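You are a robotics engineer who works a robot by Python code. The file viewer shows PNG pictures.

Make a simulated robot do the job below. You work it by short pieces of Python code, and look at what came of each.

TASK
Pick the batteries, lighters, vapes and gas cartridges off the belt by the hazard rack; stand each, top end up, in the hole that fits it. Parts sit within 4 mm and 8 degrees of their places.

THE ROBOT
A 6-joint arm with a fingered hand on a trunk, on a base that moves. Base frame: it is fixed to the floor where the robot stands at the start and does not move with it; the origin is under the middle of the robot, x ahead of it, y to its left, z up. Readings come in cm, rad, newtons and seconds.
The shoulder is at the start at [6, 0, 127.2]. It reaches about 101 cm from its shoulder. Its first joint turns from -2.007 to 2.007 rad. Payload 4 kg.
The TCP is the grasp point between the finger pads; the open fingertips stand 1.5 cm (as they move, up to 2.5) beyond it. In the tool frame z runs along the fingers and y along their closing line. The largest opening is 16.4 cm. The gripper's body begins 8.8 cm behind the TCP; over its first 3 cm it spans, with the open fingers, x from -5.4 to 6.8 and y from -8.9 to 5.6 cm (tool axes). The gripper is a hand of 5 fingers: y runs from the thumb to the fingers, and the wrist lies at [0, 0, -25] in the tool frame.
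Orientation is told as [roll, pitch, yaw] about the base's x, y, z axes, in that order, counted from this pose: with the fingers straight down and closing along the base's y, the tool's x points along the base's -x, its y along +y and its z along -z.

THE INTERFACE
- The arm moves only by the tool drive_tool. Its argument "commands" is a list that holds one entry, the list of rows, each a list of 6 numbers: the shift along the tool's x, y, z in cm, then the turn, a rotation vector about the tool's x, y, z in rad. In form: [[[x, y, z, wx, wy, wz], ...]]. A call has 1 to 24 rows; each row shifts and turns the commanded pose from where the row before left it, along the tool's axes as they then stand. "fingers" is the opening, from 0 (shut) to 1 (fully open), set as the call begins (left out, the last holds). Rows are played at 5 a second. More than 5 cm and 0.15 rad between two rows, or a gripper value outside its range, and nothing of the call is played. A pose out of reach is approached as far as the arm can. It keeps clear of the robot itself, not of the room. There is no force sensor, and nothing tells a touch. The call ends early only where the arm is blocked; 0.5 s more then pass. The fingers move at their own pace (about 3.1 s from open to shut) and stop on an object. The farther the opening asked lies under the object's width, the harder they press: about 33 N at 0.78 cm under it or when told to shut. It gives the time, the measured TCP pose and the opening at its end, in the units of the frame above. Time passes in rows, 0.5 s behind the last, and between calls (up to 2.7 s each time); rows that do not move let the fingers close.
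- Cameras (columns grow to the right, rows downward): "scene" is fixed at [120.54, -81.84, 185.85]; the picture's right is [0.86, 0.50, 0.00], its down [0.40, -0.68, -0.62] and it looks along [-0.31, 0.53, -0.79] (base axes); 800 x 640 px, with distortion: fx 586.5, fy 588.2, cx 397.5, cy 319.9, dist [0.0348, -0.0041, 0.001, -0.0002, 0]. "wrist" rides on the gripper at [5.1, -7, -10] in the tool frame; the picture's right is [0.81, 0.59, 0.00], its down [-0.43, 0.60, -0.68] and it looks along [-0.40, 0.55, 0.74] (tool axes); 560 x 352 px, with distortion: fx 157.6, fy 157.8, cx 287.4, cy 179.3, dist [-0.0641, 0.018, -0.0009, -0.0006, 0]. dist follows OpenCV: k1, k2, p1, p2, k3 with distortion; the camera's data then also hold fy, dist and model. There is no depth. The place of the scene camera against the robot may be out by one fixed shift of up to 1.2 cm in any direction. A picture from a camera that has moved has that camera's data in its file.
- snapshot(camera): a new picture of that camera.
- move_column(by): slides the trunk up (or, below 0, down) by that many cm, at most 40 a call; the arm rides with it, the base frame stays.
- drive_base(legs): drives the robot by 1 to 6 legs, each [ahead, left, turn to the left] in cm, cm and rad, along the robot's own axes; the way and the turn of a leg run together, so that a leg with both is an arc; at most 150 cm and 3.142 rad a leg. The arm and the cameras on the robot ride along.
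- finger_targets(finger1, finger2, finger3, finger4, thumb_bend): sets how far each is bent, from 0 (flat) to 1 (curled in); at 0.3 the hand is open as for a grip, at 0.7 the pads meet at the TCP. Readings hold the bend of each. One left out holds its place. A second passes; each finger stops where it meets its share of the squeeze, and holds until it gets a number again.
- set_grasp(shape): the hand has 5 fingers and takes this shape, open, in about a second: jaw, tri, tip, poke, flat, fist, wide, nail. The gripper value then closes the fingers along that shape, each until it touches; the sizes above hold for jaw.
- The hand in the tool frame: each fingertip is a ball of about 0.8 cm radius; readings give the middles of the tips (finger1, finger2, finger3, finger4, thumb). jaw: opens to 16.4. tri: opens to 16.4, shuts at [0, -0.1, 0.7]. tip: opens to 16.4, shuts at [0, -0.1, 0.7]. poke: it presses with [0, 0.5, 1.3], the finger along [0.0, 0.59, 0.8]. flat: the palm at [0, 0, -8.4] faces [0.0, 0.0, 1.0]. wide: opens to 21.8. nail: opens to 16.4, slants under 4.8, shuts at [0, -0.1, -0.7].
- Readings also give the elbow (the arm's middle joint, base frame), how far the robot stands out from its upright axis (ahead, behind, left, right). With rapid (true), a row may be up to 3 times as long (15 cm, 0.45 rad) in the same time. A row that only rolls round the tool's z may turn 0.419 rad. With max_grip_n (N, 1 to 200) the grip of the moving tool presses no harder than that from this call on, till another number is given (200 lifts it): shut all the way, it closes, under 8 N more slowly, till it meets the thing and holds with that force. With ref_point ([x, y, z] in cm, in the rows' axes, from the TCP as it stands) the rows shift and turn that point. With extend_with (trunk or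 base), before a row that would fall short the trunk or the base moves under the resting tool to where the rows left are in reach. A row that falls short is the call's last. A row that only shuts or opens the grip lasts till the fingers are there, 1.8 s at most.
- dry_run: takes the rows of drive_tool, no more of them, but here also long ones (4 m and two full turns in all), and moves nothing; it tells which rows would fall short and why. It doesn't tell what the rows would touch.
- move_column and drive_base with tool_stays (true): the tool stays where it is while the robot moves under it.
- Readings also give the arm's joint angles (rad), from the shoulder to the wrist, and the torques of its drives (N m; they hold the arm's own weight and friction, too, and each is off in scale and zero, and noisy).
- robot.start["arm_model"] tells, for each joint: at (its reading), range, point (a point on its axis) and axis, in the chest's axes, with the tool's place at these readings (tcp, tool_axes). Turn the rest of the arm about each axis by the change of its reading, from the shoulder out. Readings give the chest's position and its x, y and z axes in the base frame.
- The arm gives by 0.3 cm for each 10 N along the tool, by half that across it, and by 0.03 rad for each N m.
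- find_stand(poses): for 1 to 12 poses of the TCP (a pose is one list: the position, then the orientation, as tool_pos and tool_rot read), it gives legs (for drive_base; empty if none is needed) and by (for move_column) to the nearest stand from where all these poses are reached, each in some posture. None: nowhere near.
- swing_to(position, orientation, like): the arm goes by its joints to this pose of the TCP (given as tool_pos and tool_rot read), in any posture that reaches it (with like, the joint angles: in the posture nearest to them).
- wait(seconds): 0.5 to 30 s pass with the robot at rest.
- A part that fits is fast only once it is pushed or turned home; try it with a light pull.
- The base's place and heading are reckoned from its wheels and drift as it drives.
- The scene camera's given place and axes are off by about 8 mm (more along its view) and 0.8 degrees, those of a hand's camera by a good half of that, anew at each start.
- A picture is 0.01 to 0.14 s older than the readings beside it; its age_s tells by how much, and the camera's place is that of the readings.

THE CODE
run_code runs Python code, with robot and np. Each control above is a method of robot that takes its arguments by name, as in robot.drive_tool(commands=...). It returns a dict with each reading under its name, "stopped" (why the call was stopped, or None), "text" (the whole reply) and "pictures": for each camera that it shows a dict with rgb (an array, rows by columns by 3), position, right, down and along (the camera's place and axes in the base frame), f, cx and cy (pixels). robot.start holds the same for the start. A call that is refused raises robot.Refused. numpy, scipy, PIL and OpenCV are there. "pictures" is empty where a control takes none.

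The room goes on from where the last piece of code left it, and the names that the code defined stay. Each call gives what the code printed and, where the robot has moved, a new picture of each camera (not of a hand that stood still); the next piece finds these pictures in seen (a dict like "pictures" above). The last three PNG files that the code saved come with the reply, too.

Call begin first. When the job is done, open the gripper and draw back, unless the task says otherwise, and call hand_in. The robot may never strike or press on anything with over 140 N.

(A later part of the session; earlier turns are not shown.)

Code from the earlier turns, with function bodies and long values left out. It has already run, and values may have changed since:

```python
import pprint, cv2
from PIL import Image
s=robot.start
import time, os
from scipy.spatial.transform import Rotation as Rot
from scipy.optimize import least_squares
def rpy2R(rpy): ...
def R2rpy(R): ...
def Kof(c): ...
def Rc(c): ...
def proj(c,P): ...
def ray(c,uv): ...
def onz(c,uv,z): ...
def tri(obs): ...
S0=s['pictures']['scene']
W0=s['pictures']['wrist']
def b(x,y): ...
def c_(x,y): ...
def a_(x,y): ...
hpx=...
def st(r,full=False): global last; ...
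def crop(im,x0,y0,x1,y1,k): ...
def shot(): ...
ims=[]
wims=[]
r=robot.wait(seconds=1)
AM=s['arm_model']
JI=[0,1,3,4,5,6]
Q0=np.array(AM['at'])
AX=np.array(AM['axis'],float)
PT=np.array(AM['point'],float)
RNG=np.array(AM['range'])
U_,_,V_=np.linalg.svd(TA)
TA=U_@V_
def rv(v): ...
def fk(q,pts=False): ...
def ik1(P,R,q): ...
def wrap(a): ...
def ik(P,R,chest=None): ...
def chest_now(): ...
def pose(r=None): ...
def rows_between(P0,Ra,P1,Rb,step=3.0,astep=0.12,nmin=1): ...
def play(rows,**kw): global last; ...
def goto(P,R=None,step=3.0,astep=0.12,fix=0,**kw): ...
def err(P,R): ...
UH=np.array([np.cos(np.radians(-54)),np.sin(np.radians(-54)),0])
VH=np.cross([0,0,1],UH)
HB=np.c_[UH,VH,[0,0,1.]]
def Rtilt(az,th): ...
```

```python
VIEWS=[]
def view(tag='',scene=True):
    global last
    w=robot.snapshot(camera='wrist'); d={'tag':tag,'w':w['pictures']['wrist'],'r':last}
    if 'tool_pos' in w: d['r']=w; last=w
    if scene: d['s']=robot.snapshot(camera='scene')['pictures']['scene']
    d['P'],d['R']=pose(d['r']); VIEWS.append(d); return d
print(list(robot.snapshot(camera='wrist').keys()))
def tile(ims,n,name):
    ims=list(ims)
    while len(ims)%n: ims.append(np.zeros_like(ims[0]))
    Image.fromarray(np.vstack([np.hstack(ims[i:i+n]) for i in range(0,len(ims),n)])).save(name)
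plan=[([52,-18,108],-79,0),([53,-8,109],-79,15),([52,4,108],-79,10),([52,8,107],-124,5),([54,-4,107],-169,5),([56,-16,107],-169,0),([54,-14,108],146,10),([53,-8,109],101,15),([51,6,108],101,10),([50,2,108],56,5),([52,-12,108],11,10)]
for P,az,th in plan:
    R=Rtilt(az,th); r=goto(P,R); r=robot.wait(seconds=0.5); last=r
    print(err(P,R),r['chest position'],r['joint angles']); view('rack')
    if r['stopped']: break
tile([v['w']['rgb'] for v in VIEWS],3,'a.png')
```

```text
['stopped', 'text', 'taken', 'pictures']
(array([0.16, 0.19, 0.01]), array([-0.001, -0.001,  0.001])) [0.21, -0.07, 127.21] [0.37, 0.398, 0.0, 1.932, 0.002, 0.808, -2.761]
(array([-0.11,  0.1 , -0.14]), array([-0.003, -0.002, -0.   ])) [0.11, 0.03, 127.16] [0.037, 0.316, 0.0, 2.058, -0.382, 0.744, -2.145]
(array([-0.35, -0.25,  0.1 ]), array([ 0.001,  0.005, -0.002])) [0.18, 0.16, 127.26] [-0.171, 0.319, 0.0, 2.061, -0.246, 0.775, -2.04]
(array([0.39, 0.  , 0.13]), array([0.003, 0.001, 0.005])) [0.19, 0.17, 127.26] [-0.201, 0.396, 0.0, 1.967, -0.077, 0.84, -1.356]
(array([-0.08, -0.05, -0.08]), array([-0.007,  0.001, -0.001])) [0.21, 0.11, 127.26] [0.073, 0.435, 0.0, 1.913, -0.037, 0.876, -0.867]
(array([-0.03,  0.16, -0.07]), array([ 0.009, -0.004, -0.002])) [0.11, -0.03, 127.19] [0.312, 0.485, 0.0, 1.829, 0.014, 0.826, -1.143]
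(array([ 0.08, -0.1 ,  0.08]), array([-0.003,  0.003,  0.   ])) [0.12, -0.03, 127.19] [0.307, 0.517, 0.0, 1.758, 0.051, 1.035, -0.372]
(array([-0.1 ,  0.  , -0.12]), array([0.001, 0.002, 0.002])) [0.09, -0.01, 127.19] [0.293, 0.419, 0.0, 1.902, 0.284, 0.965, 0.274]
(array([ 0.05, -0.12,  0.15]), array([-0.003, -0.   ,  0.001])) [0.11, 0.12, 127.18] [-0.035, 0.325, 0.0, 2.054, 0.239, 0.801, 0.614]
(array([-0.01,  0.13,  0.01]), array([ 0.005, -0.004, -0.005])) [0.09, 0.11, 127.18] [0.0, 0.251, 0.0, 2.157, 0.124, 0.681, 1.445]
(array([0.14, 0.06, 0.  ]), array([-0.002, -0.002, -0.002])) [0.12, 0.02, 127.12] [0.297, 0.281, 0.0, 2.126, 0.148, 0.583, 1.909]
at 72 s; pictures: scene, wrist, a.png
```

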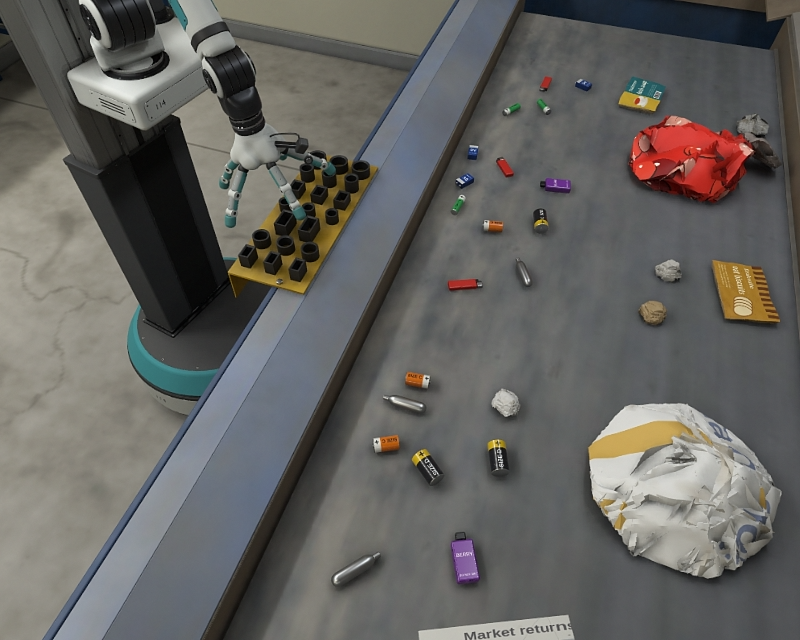

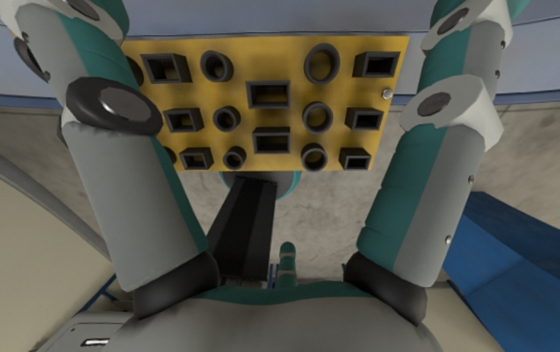

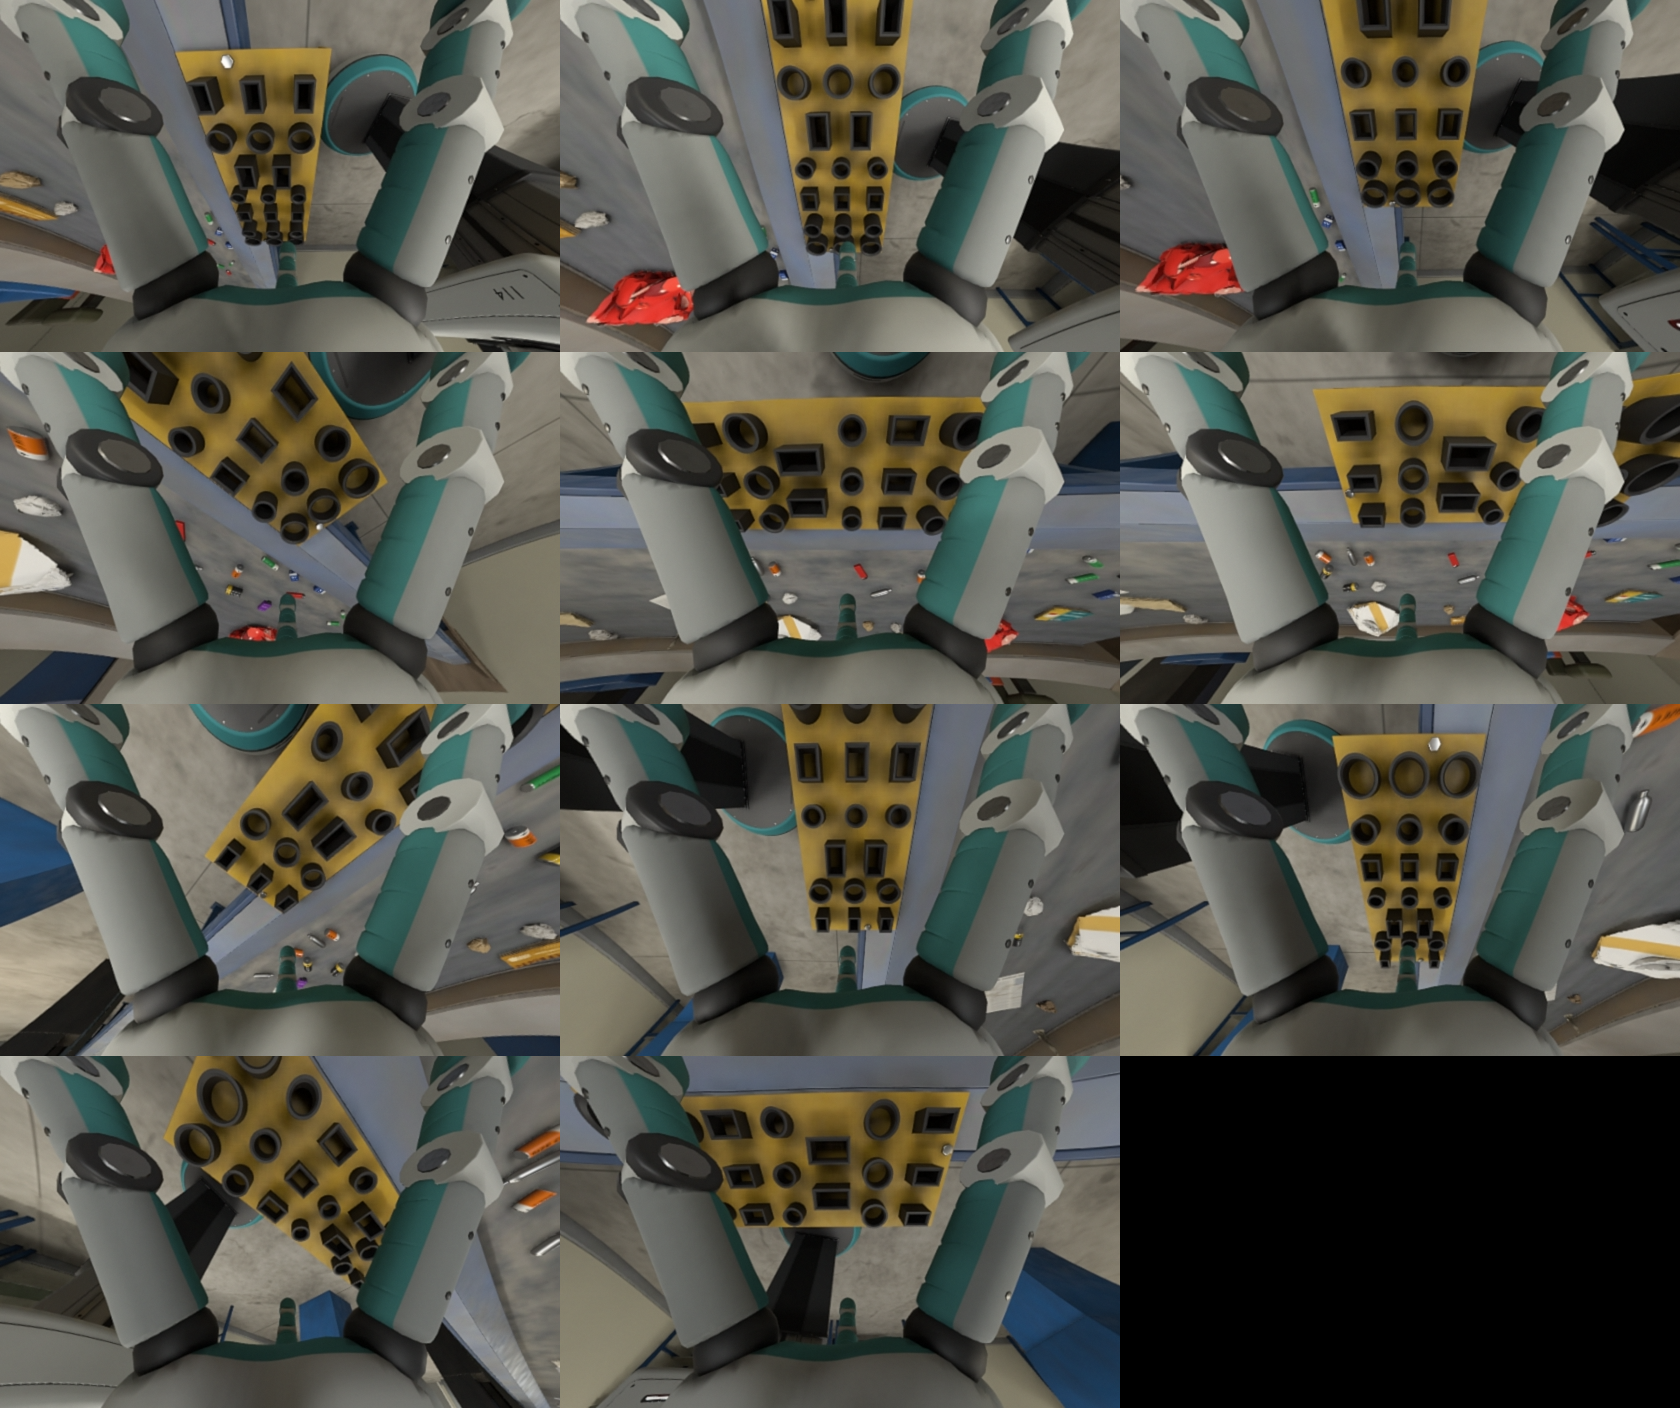

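```python
import pickle
V0={'tag':'start','w':W0,'s':S0,'P':np.array(s['tool_pos']),'R':rpy2R(s['tool_rot']),'r':s}
# nominal mount from the data
ms=[(v['R'].T@(v['w']['position']-v['P']),Rot.from_matrix(Rc(v['w'])@v['R']).as_rotvec()) for v in VIEWS]
MP0=np.mean([m[0] for m in ms],0); MR0=rv(np.mean([m[1] for m in ms],0)); print(MP0,np.std([m[0] for m in ms],0),np.std([m[1] for m in ms],0))
WI={k:W0[k] for k in('f','fy','cx','cy','dist')}; SI={k:S0[k] for k in('f','fy','cx','cy','dist')}
def mkcam(I,pos,M): return dict(I,position=np.array(pos),right=M[0],down=M[1],along=M[2])
CW=np.zeros(6); CS=np.zeros(6)
def wcam(v,cw=None,dv=None):
    cw=CW if cw is None else cw; P,R=v['P'],v['R']
    if dv is not None: P=P+dv[:3]; R=rv(dv[3:])@R
    return mkcam(WI,P+R@(MP0+cw[:3]),rv(cw[3:6])@MR0@R.T)
def scam(cs=None):
    cs=CS if cs is None else cs
    return mkcam(SI,S0['position']+cs[:3],rv(cs[3:])@Rc(S0))
lab={0:{'a':(331,48),'b':(177,52),'s':(227,62)},2:{'t':(274,204)},3:{'d':(387,131),'t':(319,174)},5:{'a':(194,37),'b':(232,171),'s':(230,141)},6:{'a':(204,152)},7:{'a':(252,228),'b':(336,229),'s':(308,223)},8:{'d':(213,33),'c':(363,30),'t':(314,40)},9:{'d':(164,81)},10:{'b':(409,36),'a':(383,170),'s':(387,94)}}
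names='abcdst'
X0=np.array([[47.7,-27.2,95],[64.7,-23.8,95],[56.4,18.6,95],[39.4,15,95],[59,-24,95.5],[51,17,95.5]])
def res(p):
    X=p[6:].reshape(-1,3);o=[p[:3]/0.4,p[3:6]/0.008]
    for i,l in lab.items():
        c=wcam(VIEWS[i],p[:6])
        for k,uv in l.items(): o.append((proj(c,X[names.index(k)])[0]-uv)/1.0)
    return np.concatenate(o)
f=least_squares(res,np.r_[np.zeros(6),X0.ravel()],loss='soft_l1'); print(f.x[:6],f.x[6:].reshape(-1,3),f.fun[6:].round(1),sep='\n')
CW=f.x[:6]; XP=f.x[6:].reshape(-1,3)
print(np.linalg.norm(XP[0]-XP[1]),np.linalg.norm(XP[0]-XP[3]),np.degrees(np.arctan2(*(XP[3]-XP[0])[1::-1])))
print(proj(S0,XP))
```

```text
[ 5.102 -6.966 -9.996] [0.093 0.065 0.078] [0.001 0.001 0.001]
[-0.228  0.532 -0.015 -0.014  0.009  0.001]
[[ 49.189 -26.222  97.363]
 [ 65.242 -22.992  97.28 ]
 [ 53.001  14.849 109.728]
 [ 41.421  15.144  97.961]
 [ 59.695 -23.075  97.566]
 [ 51.91   16.5    97.727]]
[  0.2   0.3  -1.3   0.    0.8  -0.1  -1.1   0.1   0.6  -0.1   1.7  -0.4  -1.8   0.2   1.   -0.1   0.1   0.2   0.    0.7   0.   -0.9  -1.3  -2.3  -0.4   1.1
   1.2  -0.2   0.   -0.    0.2   0.2  -0.1   0.4   0.5   0.5 -11.1  -0.3  -0.2  -1. ]
16.37495543519974 42.093069533130844 100.63567632442646
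[[233.978 263.966]
 [306.885 283.464]
 [353.815 116.671]
 [317.83  144.979]
 [284.192 272.505]
 [356.657 156.128]]
at 72 s; pictures: none, as the robot has not moved
```

```python
from scipy.ndimage import map_coordinates, gaussian_filter
from scipy.spatial import ConvexHull
CS=least_squares(lambda p: np.r_[p[:3]/1.0,p[3:]/0.014,(proj(scam(p),XP[[0,1,4]])-np.array([(228,272.5),(304,293.5),(279.3,281.5)])).ravel()],np.zeros(6)).x
RK=np.array([49.19,-26.22,97.5,np.radians(10.65)])
def rk2w(X,rk=None):
    rk=RK if rk is None else rk; return np.asarray(X,float)@rv([0,0,rk[3]]).T+rk[:3]
def w2rk(X,rk=None):
    rk=RK if rk is None else rk; return (np.asarray(X,float)-rk[:3])@rv([0,0,rk[3]])
H0={'D':2.2,'G':3.2,'N':2.2,'A':2.4,'V':3.2,'C':2.2,'L':3.0}
for k,l in hpx.items(): print(k,w2rk(onz(scam(),[a_(*p) for p in l],RK[2]+H0[k]))[:,:2].ravel())
print(w2rk(XP))
# rectified top views
def rect(c,im,z,x0=-2,x1=19,y0=-2,y1=45,k=24):
    xs,ys=np.meshgrid(np.arange(x0,x1,1/k),np.arange(y1,y0,-1/k)); uv=proj(c,rk2w(np.c_[xs.ravel(),ys.ravel(),np.full(xs.size,z)])).astype(np.float32)
    return cv2.remap(im,uv[:,0].reshape(xs.shape),uv[:,1].reshape(xs.shape),cv2.INTER_CUBIC)
def gam(im,g=0.6): return (255*(im/255.)**g).astype(np.uint8)
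tile([gam(rect(wcam(VIEWS[i]),VIEWS[i]['w']['rgb'],2.5)) for i in (1,7,8)],3,'a.png')
```

```text
D [ 2.162 39.361  7.874 39.288 13.572 39.238]
G [ 2.457 33.181  8.063 33.176 13.68  33.137]
N [ 2.342 27.712  7.941 27.73  13.549 27.717]
A [ 2.466 21.576  8.057 21.575 13.587 21.697]
V [ 5.306 15.852 10.941 15.926]
C [ 2.322 10.202  7.961 10.249 13.596 10.272]
L [ 2.37   4.446  8.051  4.461 13.637  4.475]
[[-0.001 -0.002 -0.137]
 [16.372  0.205 -0.22 ]
 [11.335 39.657 12.228]
 [ 0.009 42.087  0.461]
 [10.905  1.149  0.066]
 [10.568 41.481  0.227]]
at 72 s; pictures: a.png
```

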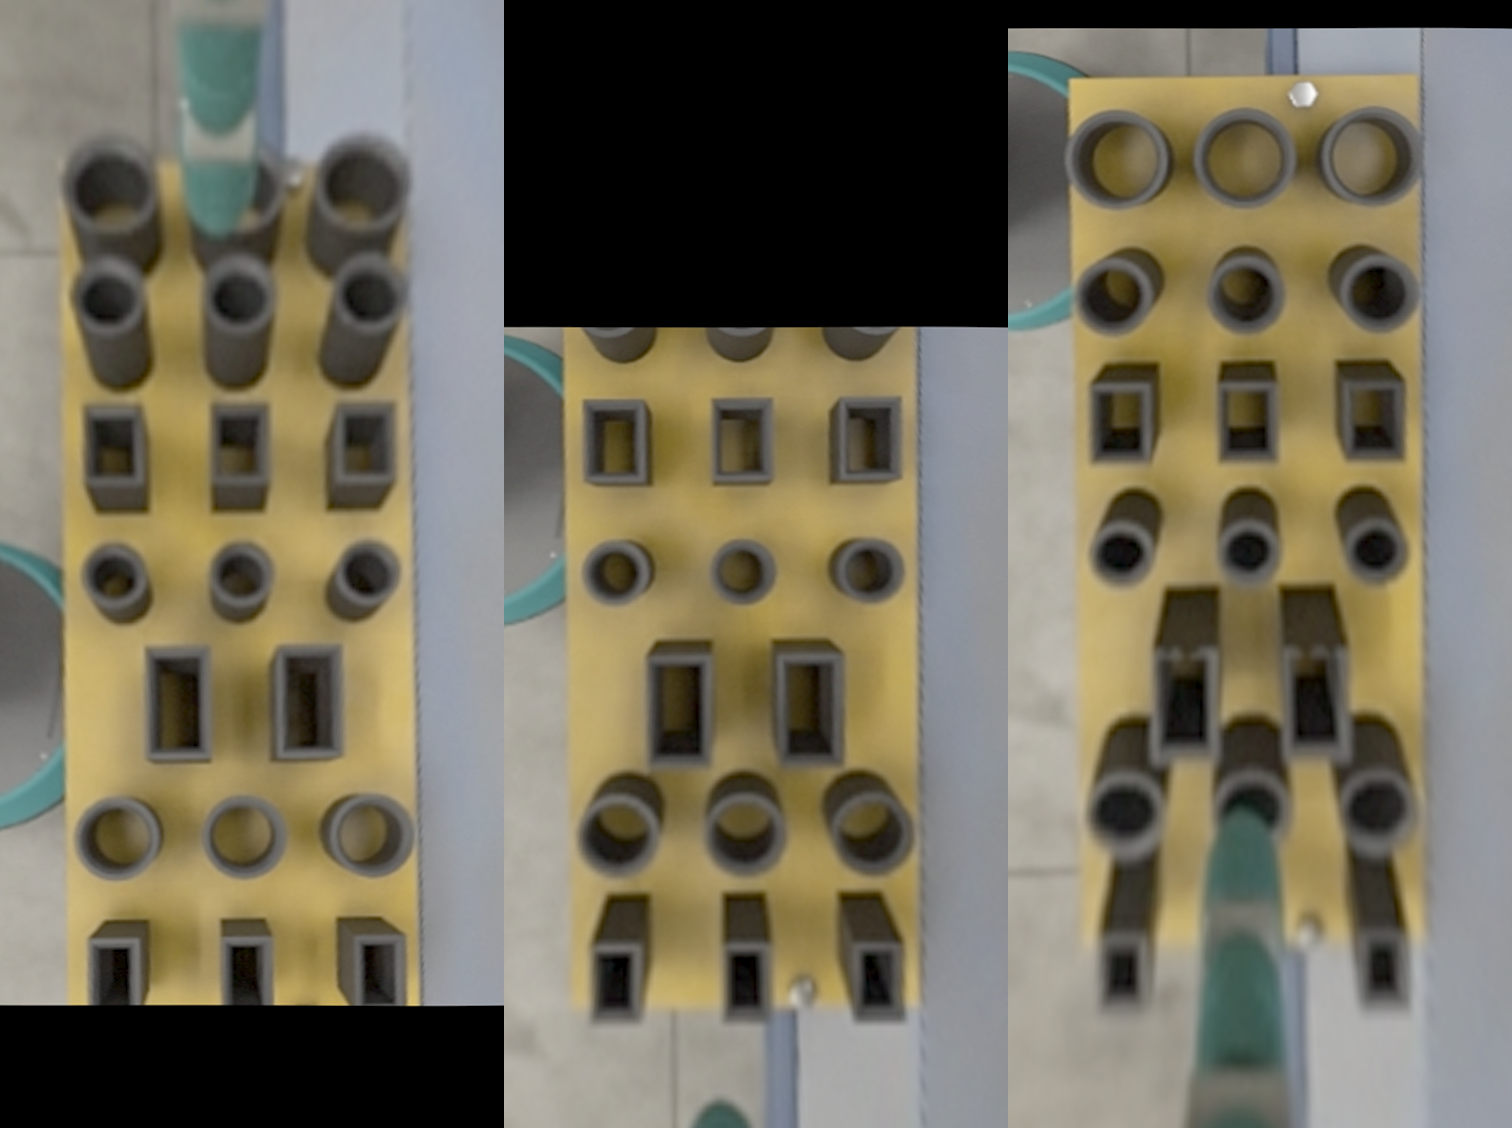

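```python
KINDS='LCVANGD'
# rack frame: x=0 middle column, y=0 lighter row, z=0 plate top. per row: y,h,half outer x,half outer y
RK=np.r_[rk2w([8.3,3.2,0]),np.radians(11.3)]
ROW={'L':[0,3.2,1.05,1.7],'C':[5.6,2.3,1.7,1.7],'V':[11.0,3.3,1.35,2.35],'A':[16.3,2.6,1.3,1.3],'N':[21.9,2.3,1.25,1.75],'G':[27.6,3.3,1.45,1.45],'D':[33.2,2.5,2.1,2.1]}
PITCH=5.3; PL=np.array([-7.3,7.3,-3,36.5])
def cols(k): return [-.5,.5] if k=='V' else [-1,0,1]
def isround(k): return k in 'CAGD'
def outline(k,n=32):
    if isround(k):
        a=np.arange(n)*2*np.pi/n; return np.c_[np.cos(a),np.sin(a)]
    t=np.arange(n//4)/(n//4)*2-1; o=np.ones_like(t)
    return np.r_[np.c_[o,t],np.c_[-t,o],np.c_[-o,-t],np.c_[t,-o]]
def spts(S,row=None,pitch=None):
    "S rows: kind idx,col,ox,oy,level"
    T=np.array([(row or ROW)[k] for k in KINDS])[S[:,0].astype(int)]; pitch=pitch or PITCH
    return np.c_[S[:,1]*pitch+S[:,2]*T[:,2],T[:,0]+S[:,3]*T[:,3],S[:,4]*T[:,1]]
def sil_samples(c,rk=None):
    out=[];hulls=[]
    for ki,k in enumerate(KINDS):
        o=outline(k);n=len(o)
        for col in cols(k):
            S=np.r_[np.c_[np.full(n,ki),np.full(n,col),o,np.zeros(n)],np.c_[np.full(n,ki),np.full(n,col),o,np.ones(n)]]
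            X=rk2w(spts(S),rk); Xc=(X-c['position'])@Rc(c).T
            if Xc[:,2].min()<2 or np.abs(Xc[:,:2]/Xc[:,2:]).max()>2.2: continue
            uv=proj(c,X); un=Xc[:,:2]/Xc[:,2:]; h=ConvexHull(un).vertices; hulls.append(uv[h].astype(np.float32))
            for i in range(len(h)):
                a,b_=h[i],h[(i+1)%len(h)]; d=uv[b_]-uv[a];L=np.linalg.norm(d)
                if L<1e-3: continue
                m=int(max(1,round(L/2.5)))
                for j in range(m):
                    t=(j+.5)/m
                    if not isround(k) and min(t,1-t)*L<1.5: continue
                    out.append(np.r_[S[a]*(1-t)+S[b_]*t,d[1]/L,-d[0]/L,len(hulls)-1])
    if not out: return np.zeros((0,5)),np.zeros((0,2))
    out=np.array(out); uv=proj(c,rk2w(spts(out[:,:5]),rk)); ok=np.ones(len(out),bool)
    for i,(p,o) in enumerate(zip(uv+2*out[:,5:7],out)):
        for j,h in enumerate(hulls):
            if j!=o[7] and abs(h[0,0]-p[0])<90 and abs(h[0,1]-p[1])<90 and cv2.pointPolygonTest(h,(float(p[0]),float(p[1])),True)>-1.0: ok[i]=False;break
    return out[ok,:5],out[ok,5:7]
def find_edges(im,uv,nr,rng):
    f=im.astype(float); Y=f[...,0]-f[...,2]; G=0.5*(f[...,0]+f[...,1])
    t=np.arange(-rng-2.5,rng+2.51,0.25); pts=uv[:,None,:]+t[None,:,None]*nr[:,None,:]
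    smp=lambda A: map_coordinates(A,[pts[...,1],pts[...,0]],order=1,cval=0)
    y=smp(Y); g=smp(f[...,0]); bl=smp(f[...,2]); e=y+0.5*g
    d=e[:,6:]-e[:,:-6]; tt=t[3:-3]; d[:,np.abs(tt)>rng]=-1e9; i=d.argmax(1); r=np.arange(len(uv))
    io=np.clip(i+3+7,0,len(t)-1); ii=np.clip(i+3-7,0,len(t)-1)
    ok=(y[r,io]>35)&(y[r,ii]<0.45*y[r,io])&(g[r,ii]<95)&(bl[r,io]<0.62*g[r,io])&(np.abs(tt[i])<rng-0.2)
    im1=np.clip(i-1,0,d.shape[1]-1);ip1=np.clip(i+1,0,d.shape[1]-1)
    den=d[r,im1]-2*d[r,i]+d[r,ip1]; off=np.where(den<-1e-6,0.5*(d[r,im1]-d[r,ip1])/np.minimum(den,-1e-6),0)
    return uv+(tt[i]+0.25*np.clip(off,-1,1))[:,None]*nr,ok
def pack(): return np.r_[RK,CW,CS,PITCH,np.array([ROW[k] for k in KINDS]).ravel()]
def unpack(p):
    row={k:list(p[17+4*i:21+4*i]) for i,k in enumerate(KINDS)}; row['L'][0]=0
    for k in 'CAGD': row[k][3]=row[k][2]
    return p[:4],p[4:10],p[10:16],p[16],row
def fit_rack(views,rngs,sig=(0.08,0.0015),scene_im=None,extra=None):
    global RK,CW,CS,PITCH,ROW
    n=len(views); DV=np.array([v.get('dv',np.zeros(6)) for v in views])
    for rng in rngs:
        obs=[]
        for i,v in enumerate(views+[None]):
            c=scam() if v is None else wcam(v,dv=DV[i]); im=S0['rgb'] if v is None else v['w']['rgb']
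            S,nr=sil_samples(c); e,ok=find_edges(im,proj(c,rk2w(spts(S))),nr,rng); obs.append((S[ok],nr[ok],e[ok]))
        p0=pack()
        def res(p):
            rk,cw,cs,pi,row=unpack(p); dv=p[45:].reshape(-1,6); o=[cw[:3]/0.4,cw[3:]/0.008,cs[:3]/1.0,cs[3:]/0.014,(p[17:45]-p0[17:45])/1.0,(dv[:,:3]/sig[0]).ravel(),(dv[:,3:]/sig[1]).ravel()]
            if extra: o.append(extra(cs,cw))
            for i,(S,nr,e) in enumerate(obs):
                c=scam(cs) if i==n else wcam(views[i],cw,dv[i]); r=((proj(c,rk2w(spts(S,row,pi),rk))-e)*nr).sum(1)/0.5
                o.append(r/(1+r*r)**0.25 if rng>2 else r/(1+r*r)**0.35)
            return np.concatenate(o)
        f=least_squares(res,np.r_[p0,DV.ravel()],max_nfev=8,x_scale='jac')
        RK,CW,CS,PITCH,ROW=unpack(f.x); DV=f.x[45:].reshape(-1,6)
        print(rng,[len(o[0]) for o in obs],'med',np.median(np.abs(f.fun[-2000:]))*0.5)
    for v,d in zip(views,DV): v['dv']=d
    print('RK',RK,np.degrees(RK[3]),'CW',CW,'CS',CS,'pitch',PITCH); print({k:np.round(v,2).tolist() for k,v in ROW.items()}); print(DV*[1,1,1,100,100,100])
def draw_rack(c,im,k=3,box=None,rk=None):
    x0,y0,x1,y1=box or (0,0,im.shape[1],im.shape[0]); o=crop(gam(im,0.7),x0,y0,x1,y1,k).copy()
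    for ki,kk in enumerate(KINDS):
        ol=outline(kk);n=len(ol)
        for col in cols(kk):
            X=rk2w(spts(np.c_[np.full(n,ki),np.full(n,col),ol,np.ones(n)]),rk); Xc=(X-c['position'])@Rc(c).T
            if Xc[:,2].min()<2 or np.abs(Xc[:,:2]/Xc[:,2:]).max()>2.2: continue
            cv2.polylines(o,[np.round(((proj(c,X)-[x0,y0]+.5)*k-.5)*16).astype(np.int32)],True,(255,0,0),1,cv2.LINE_AA,4)
    return o
tile([draw_rack(wcam(VIEWS[i]),VIEWS[i]['w']['rgb'],2,(100,0,460,260)) for i in (1,4,7,10)],2,'a.png')
```

```text
at 72 s; pictures: a.png
```

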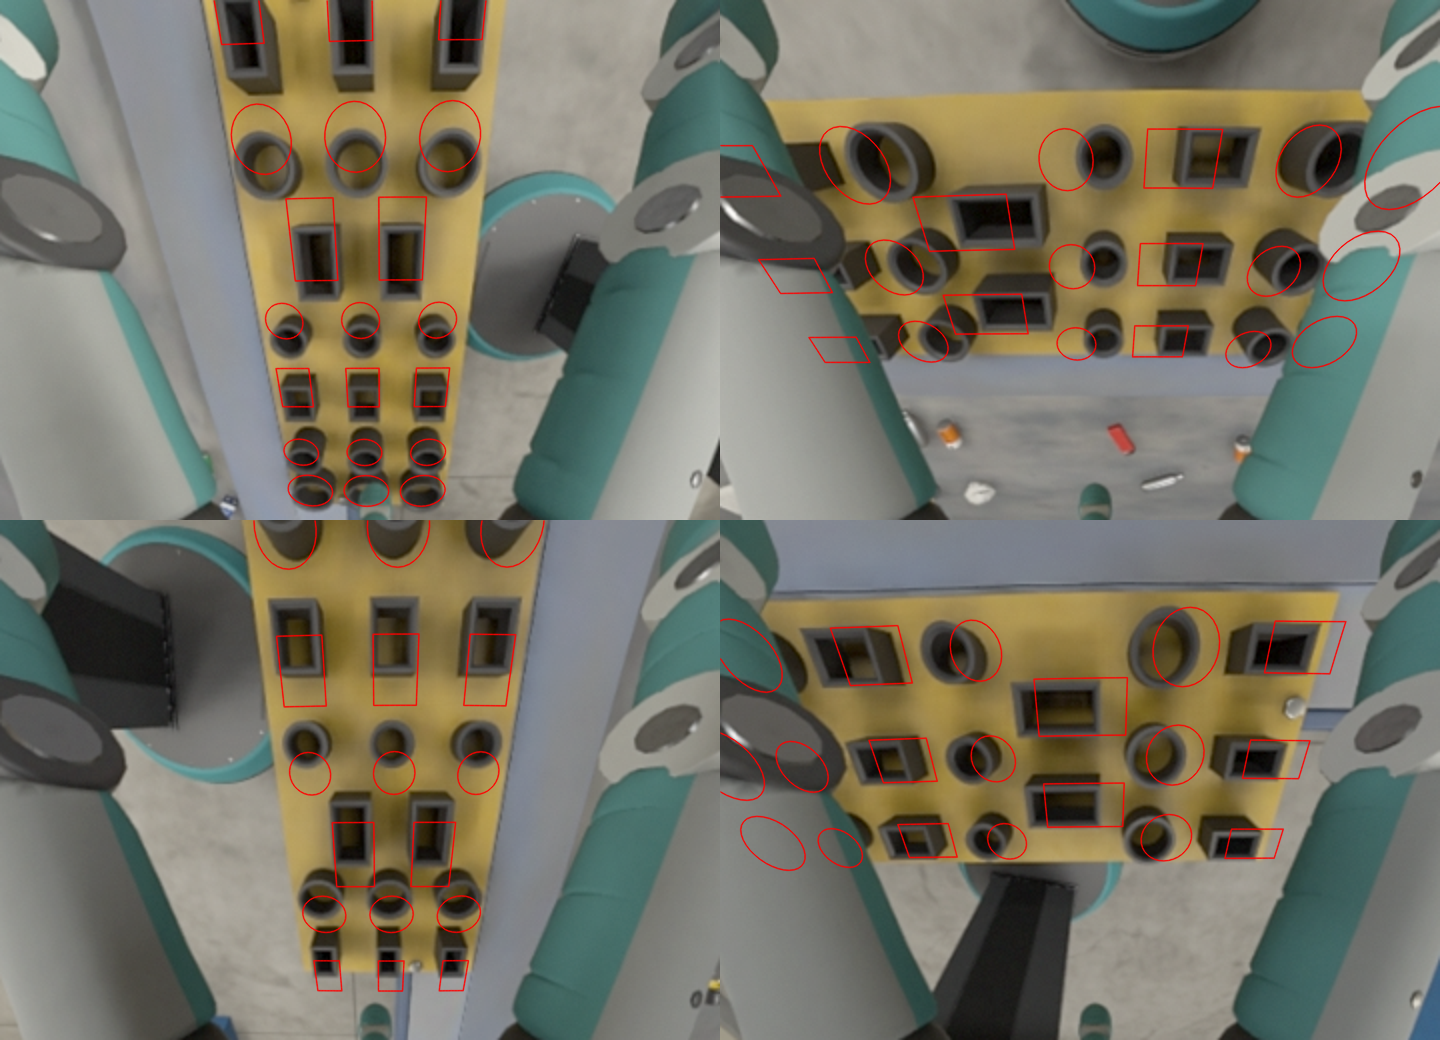

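```python
RK=np.r_[rk2w([0,1.4,0]),RK[3]]
ROW['G'][0]=27.2;ROW['D'][0]=32.7
t0=time.time()
fit_rack(VIEWS[:11],[4,3,2.5,2,1.5]); print(time.time()-t0)
tile([draw_rack(wcam(VIEWS[i],dv=VIEWS[i]['dv']),VIEWS[i]['w']['rgb'],2,(100,0,460,260)) for i in (1,4,8,10)],2,'a.png')
Image.fromarray(draw_rack(scam(),S0['rgb'],4,(210,130,400,310))).save('b.png')
```

```text
4 [323, 579, 217, 149, 477, 315, 429, 488, 242, 203, 529, 292] med 0.14391652953942274
3 [418, 561, 429, 440, 536, 458, 431, 499, 508, 476, 540, 330] med 0.10442206699116066
2.5 [412, 566, 430, 451, 538, 462, 437, 501, 538, 536, 543, 317] med 0.1047288360112251
2 [412, 567, 429, 452, 534, 461, 437, 502, 539, 537, 541, 314] med 0.10466631268847057
1.5 [411, 566, 430, 451, 533, 460, 436, 500, 536, 532, 539, 318] med 0.10430708279161251
RK [ 56.522 -20.854  96.606   0.191] 10.963235253520466 CW [ 0.178  0.229  0.167 -0.003  0.013 -0.003] CS [-0.684  0.727 -0.294 -0.005 -0.01   0.007] pitch 5.6141653779097584
{'L': [0.0, 3.16, 1.09, 1.69], 'C': [5.82, 2.34, 1.84, 1.84], 'V': [11.64, 3.15, 1.4, 2.4], 'A': [17.46, 2.34, 1.45, 1.45], 'N': [23.28, 2.35, 1.34, 1.8], 'G': [29.08, 3.2, 1.64, 1.64], 'D': [34.89, 2.35, 2.2, 2.2]}
[[-0.025 -0.012  0.061 -0.037  0.008  0.046]
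 [ 0.039 -0.014  0.095 -0.04  -0.015 -0.101]
 [ 0.009 -0.056  0.001 -0.01   0.017  0.019]
 [-0.043  0.061 -0.042  0.007  0.025 -0.072]
 [-0.018 -0.056  0.035  0.002 -0.113 -0.087]
 [ 0.019 -0.013  0.012  0.029 -0.055  0.117]
 [ 0.074  0.009 -0.037 -0.178 -0.041  0.028]
 [-0.001  0.001  0.037  0.131 -0.025  0.096]
 [ 0.021  0.063 -0.022  0.108  0.    -0.113]
 [-0.029 -0.043 -0.09  -0.077 -0.018 -0.011]
 [-0.042  0.055 -0.049  0.113 -0.023  0.052]]
35.129119634628296
at 72 s; pictures: a.png, b.png
```

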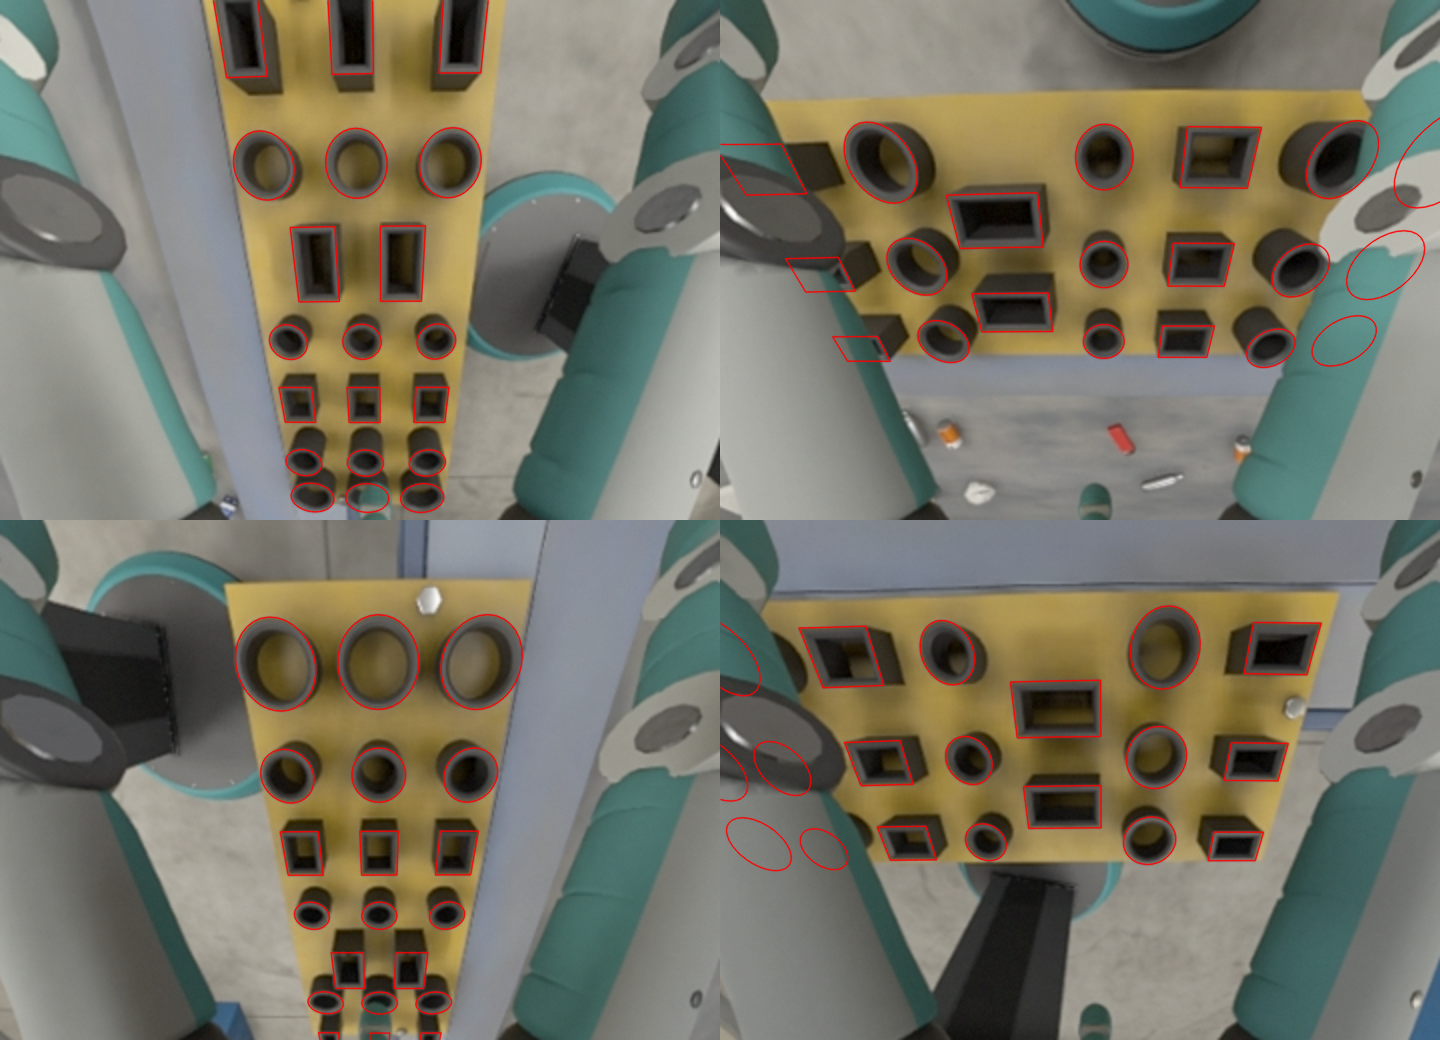

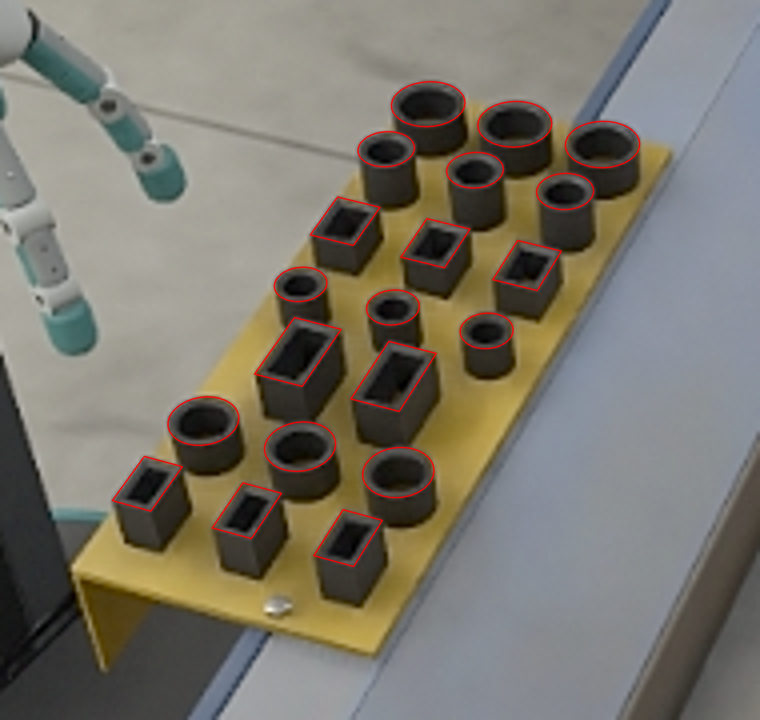

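```python
n0=len(VIEWS)
plan=[([66,-8,110],56,15),([76,-5,108],101,15),([78,-16,106],56,25),([86,-14,103],11,35),([86,4,103],11,35),([76,14,107],-20,25),([73,4,108],-79,15)]
for P,az,th in plan:
    print(P,az,th,[(round(m,2),x) for m,x in ik(P,Rtilt(az,th))])
```

```text
[66, -8, 110] 56 15 [(np.float64(0.53), array([0.233, 0.587, 0.   , 1.603, 0.318, 0.884, 1.109])), (np.float64(0.04), array([ 0.233,  0.587,  0.   ,  1.603, -2.824, -0.884, -2.033]))]
[76, -5, 108] 101 15 [(np.float64(0.07), array([0.158, 1.053, 0.   , 0.841, 0.252, 1.347, 0.524])), (np.float64(-0.03), array([ 0.158,  1.053,  0.   ,  0.841, -2.89 , -1.347, -2.617]))]
[78, -16, 106] 56 25 [(np.float64(0.33), array([0.358, 1.03 , 0.   , 0.972, 0.483, 1.084, 0.96 ])), (np.float64(0.2), array([ 0.358,  1.03 ,  0.   ,  0.972, -2.658, -1.084, -2.182]))]
[86, -14, 103] 11 35 [(np.float64(0.92), array([0.249, 1.019, 0.   , 1.132, 0.547, 0.489, 1.651])), (np.float64(0.27), array([ 0.249,  1.019,  0.   ,  1.132, -2.595, -0.489, -1.49 ]))]
[86, 4, 103] 11 35 [(np.float64(0.91), array([-0.019,  0.958,  0.   ,  1.248,  0.295,  0.347,  2.093])), (np.float64(0.02), array([-0.019,  0.958,  0.   ,  1.248, -2.847, -0.347, -1.049]))]
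[76, 14, 107] -20 25 [(np.float64(0.17), array([-0.285,  0.77 ,  0.   ,  1.416, -0.431,  0.642, -2.829])), (np.float64(0.15), array([-0.285,  0.77 ,  0.   ,  1.416,  2.71 , -0.642,  0.313]))]
[73, 4, 108] -79 15 [(np.float64(0.32), array([-0.156,  0.848,  0.   ,  1.21 , -0.295,  1.093, -2.097])), (np.float64(0.02), array([-0.156,  0.848,  0.   ,  1.21 ,  2.846, -1.093,  1.044]))]
at 72 s; pictures: none, as the robot has not moved
```

```python
plan=[([66,-8,110],56,15),([73,-5,108],101,12),([78,-16,107],56,25),([86,-14,107],11,35),([86,6,107],11,35)]
for P,az,th in plan:
    R=Rtilt(az,th); r=goto(P,R); r=robot.wait(seconds=0.5); last=r
    print(err(P,R),r['chest position'],r['joint angles']); view('belt')
    if r['stopped']: break
tile([v['w']['rgb'] for v in VIEWS[n0:]],3,'a.png')
```

```text
(array([ 0.07,  0.02, -0.15]), array([ 0.   ,  0.003, -0.002])) [0.18, 0.08, 127.15] [0.236, 0.581, 0.0, 1.609, 0.319, 0.885, 1.107]
(array([-0.21,  0.01,  0.03]), array([-0.002,  0.004,  0.008])) [0.22, 0.05, 127.21] [0.148, 0.901, 0.0, 1.101, 0.208, 1.22, 0.515]
(array([0.03, 0.02, 0.06]), array([-0.002,  0.   ,  0.   ])) [0.31, -0.02, 127.27] [0.36, 1.002, 0.0, 0.991, 0.482, 1.089, 0.962]
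(array([-0.19,  0.11, -0.14]), array([ 0.004, -0.001,  0.001])) [0.31, 0.02, 127.27] [0.251, 0.944, 0.0, 1.161, 0.518, 0.531, 1.688]
(array([ 0.04, -0.07,  0.21]), array([-0.005, -0.004,  0.   ])) [0.23, 0.25, 127.11] [-0.049, 0.881, 0.0, 1.271, 0.211, 0.387, 2.196]
at 85 s; pictures: scene, wrist, a.png
```

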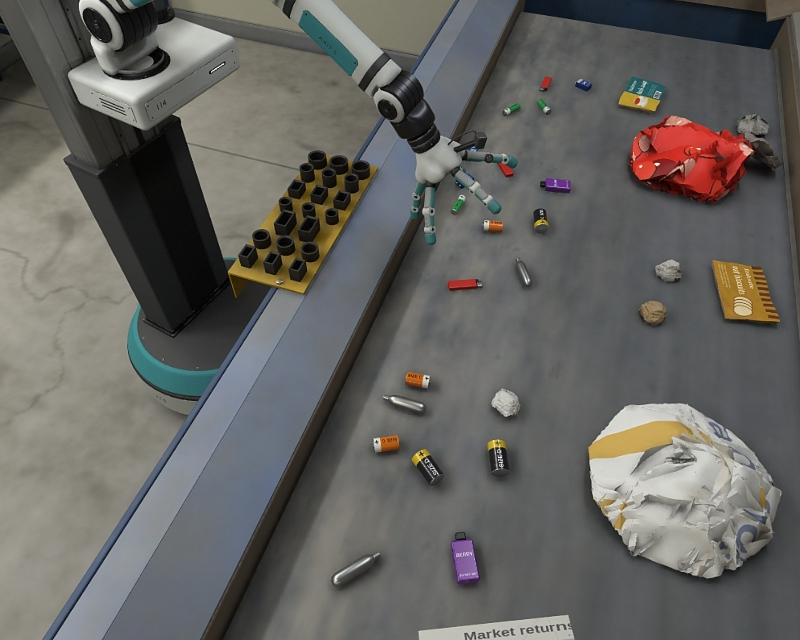

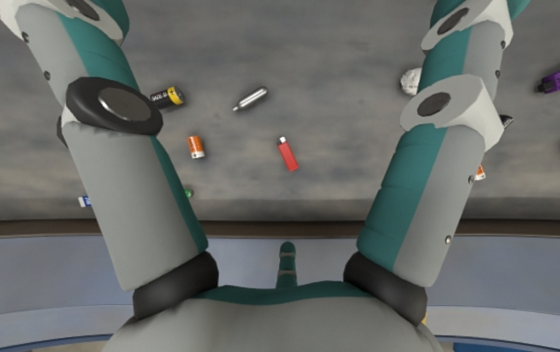

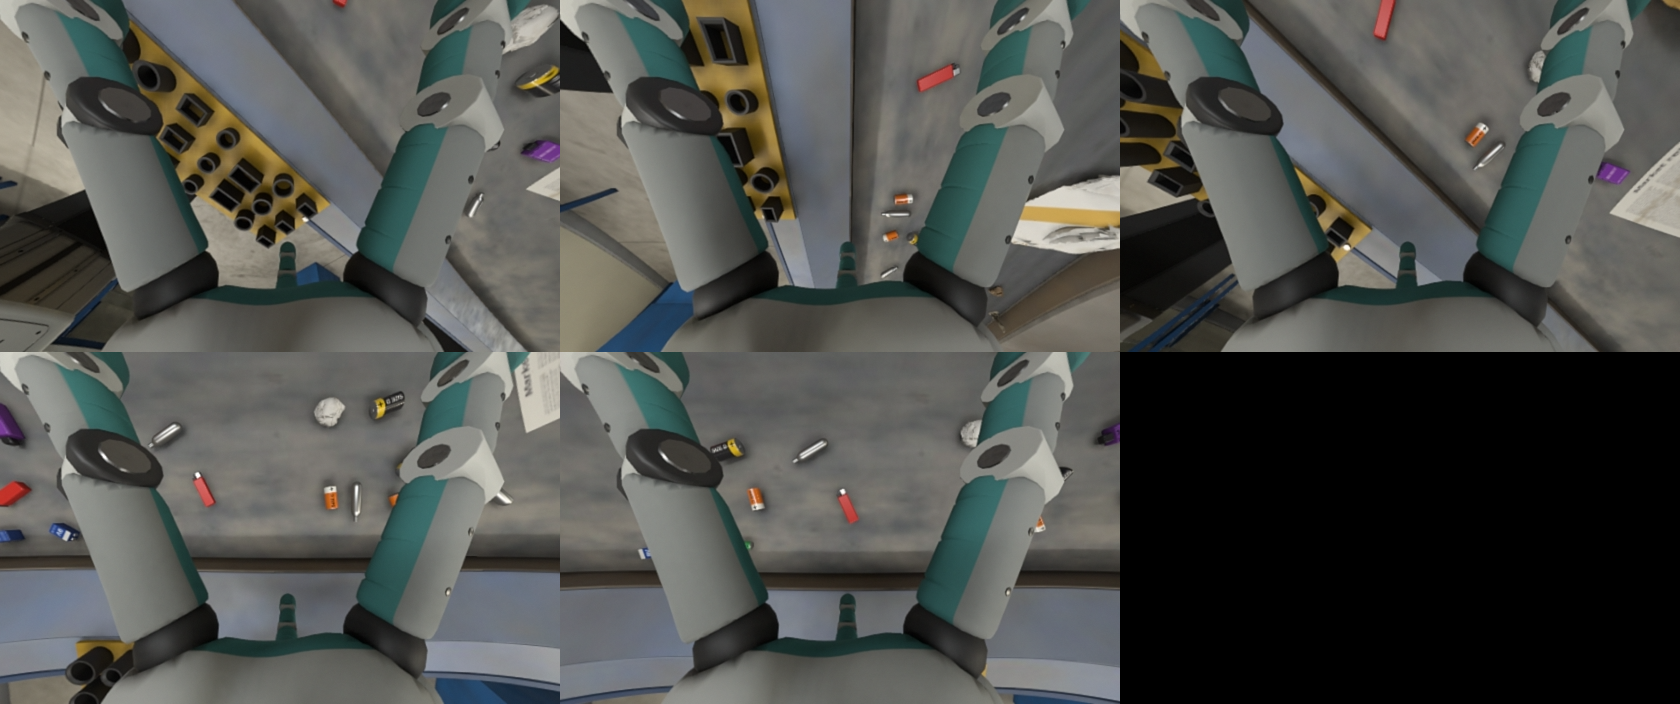

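```python
def blob(im,uv,kind,rad=22):
    f=im.astype(float); R_,G_,B_=f[...,0],f[...,1],f[...,2]
    sc={'red':R_-G_,'orange':R_-B_,'green':G_-R_,'blue':B_-R_,'purple':B_-G_,'yellow':G_-B_}[kind]
    yy,xx=np.mgrid[:im.shape[0],:im.shape[1]]; m=(xx-uv[0])**2+(yy-uv[1])**2<rad**2
    if not m.any(): return None
    top=np.percentile(sc[m],97); bg=np.percentile(sc[m],25); w=np.clip((sc-bg-0.3*(top-bg))/(0.4*(top-bg)),0,1)*m
    return np.array([(w*xx).sum(),(w*yy).sum()])/w.sum()
VB=VIEWS[11:16]
T={'L3':('red',(464,284),{1:(377,78),3:(205,140),4:(289,155)}),'C2':('orange',(415,380),{1:(342,200),2:(356,136),3:(331,147),4:None}),'C1':('orange',(495,226),{4:(196,146)}),'C3':('orange',(389,443),{1:(333,237)})}
for k,(col,suv,d) in T.items():
    obs=[(wcam(VB[i]),blob(VB[i]['w']['rgb'],uv,col)) for i,uv in d.items() if uv]
    so=(scam(),blob(S0['rgb'],suv,col,18))
    if len(obs)>1: P,e=tri(obs); print(k,P,e,'scene res',proj(scam(),P)[0]-so[1])
    print('   with scene',tri(obs+[so]))
def xz(obs):
    A=[];B=[]
    for c,uv in obs:
        o=w2rk(c['position']); d=ray(c,uv)[0]@rv([0,0,RK[3]]); n=np.array([d[2],-d[0]]);n/=np.linalg.norm(n);A.append(n);B.append(n@o[[0,2]])
    x=np.linalg.lstsq(np.array(A),np.array(B),rcond=None)[0]; return x+[0,RK[2]],np.array(A)@x-B
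tile([crop(gam(S0['rgb']),150,380,350,480,4),crop(gam(VB[4]['w']['rgb']),190,200,390,300,4),crop(gam(VB[1]['w']['rgb']),170,160,370,260,4),crop(gam(VB[2]['w']['rgb']),170,140,370,240,4)],2,'a.png')
```

```text
L3 [87.882  6.299 83.72 ] [array([0.2, 0.2]), array([ 0.2, -0. ]), array([-0.4,  0.3])] scene res [-0.175 -0.302]
   with scene (array([87.903,  6.312, 83.651]), [array([0.2, 0.2]), array([ 0.3, -0.1]), array([-0.4,  0.2]), array([-0.1, -0.1])])
C2 [ 91.25  -22.36   84.515] [array([0.2, 0. ]), array([-0.2,  0.6]), array([-0.3, -0.2])] scene res [ 0.65  -1.314]
   with scene (array([ 91.293, -22.47 ,  84.285]), [array([ 0. , -0.2]), array([-0.2,  0.9]), array([-0. , -0.2]), array([ 0.5, -0.2])])
   with scene (array([86.772, 27.606, 84.443]), [array([0.2, 0.3]), array([ 0.3, -0.1])])
   with scene (array([ 94.478, -37.39 ,  84.782]), [array([-1.1,  0.2]), array([ 1.9, -0. ])])
at 85 s; pictures: a.png
```

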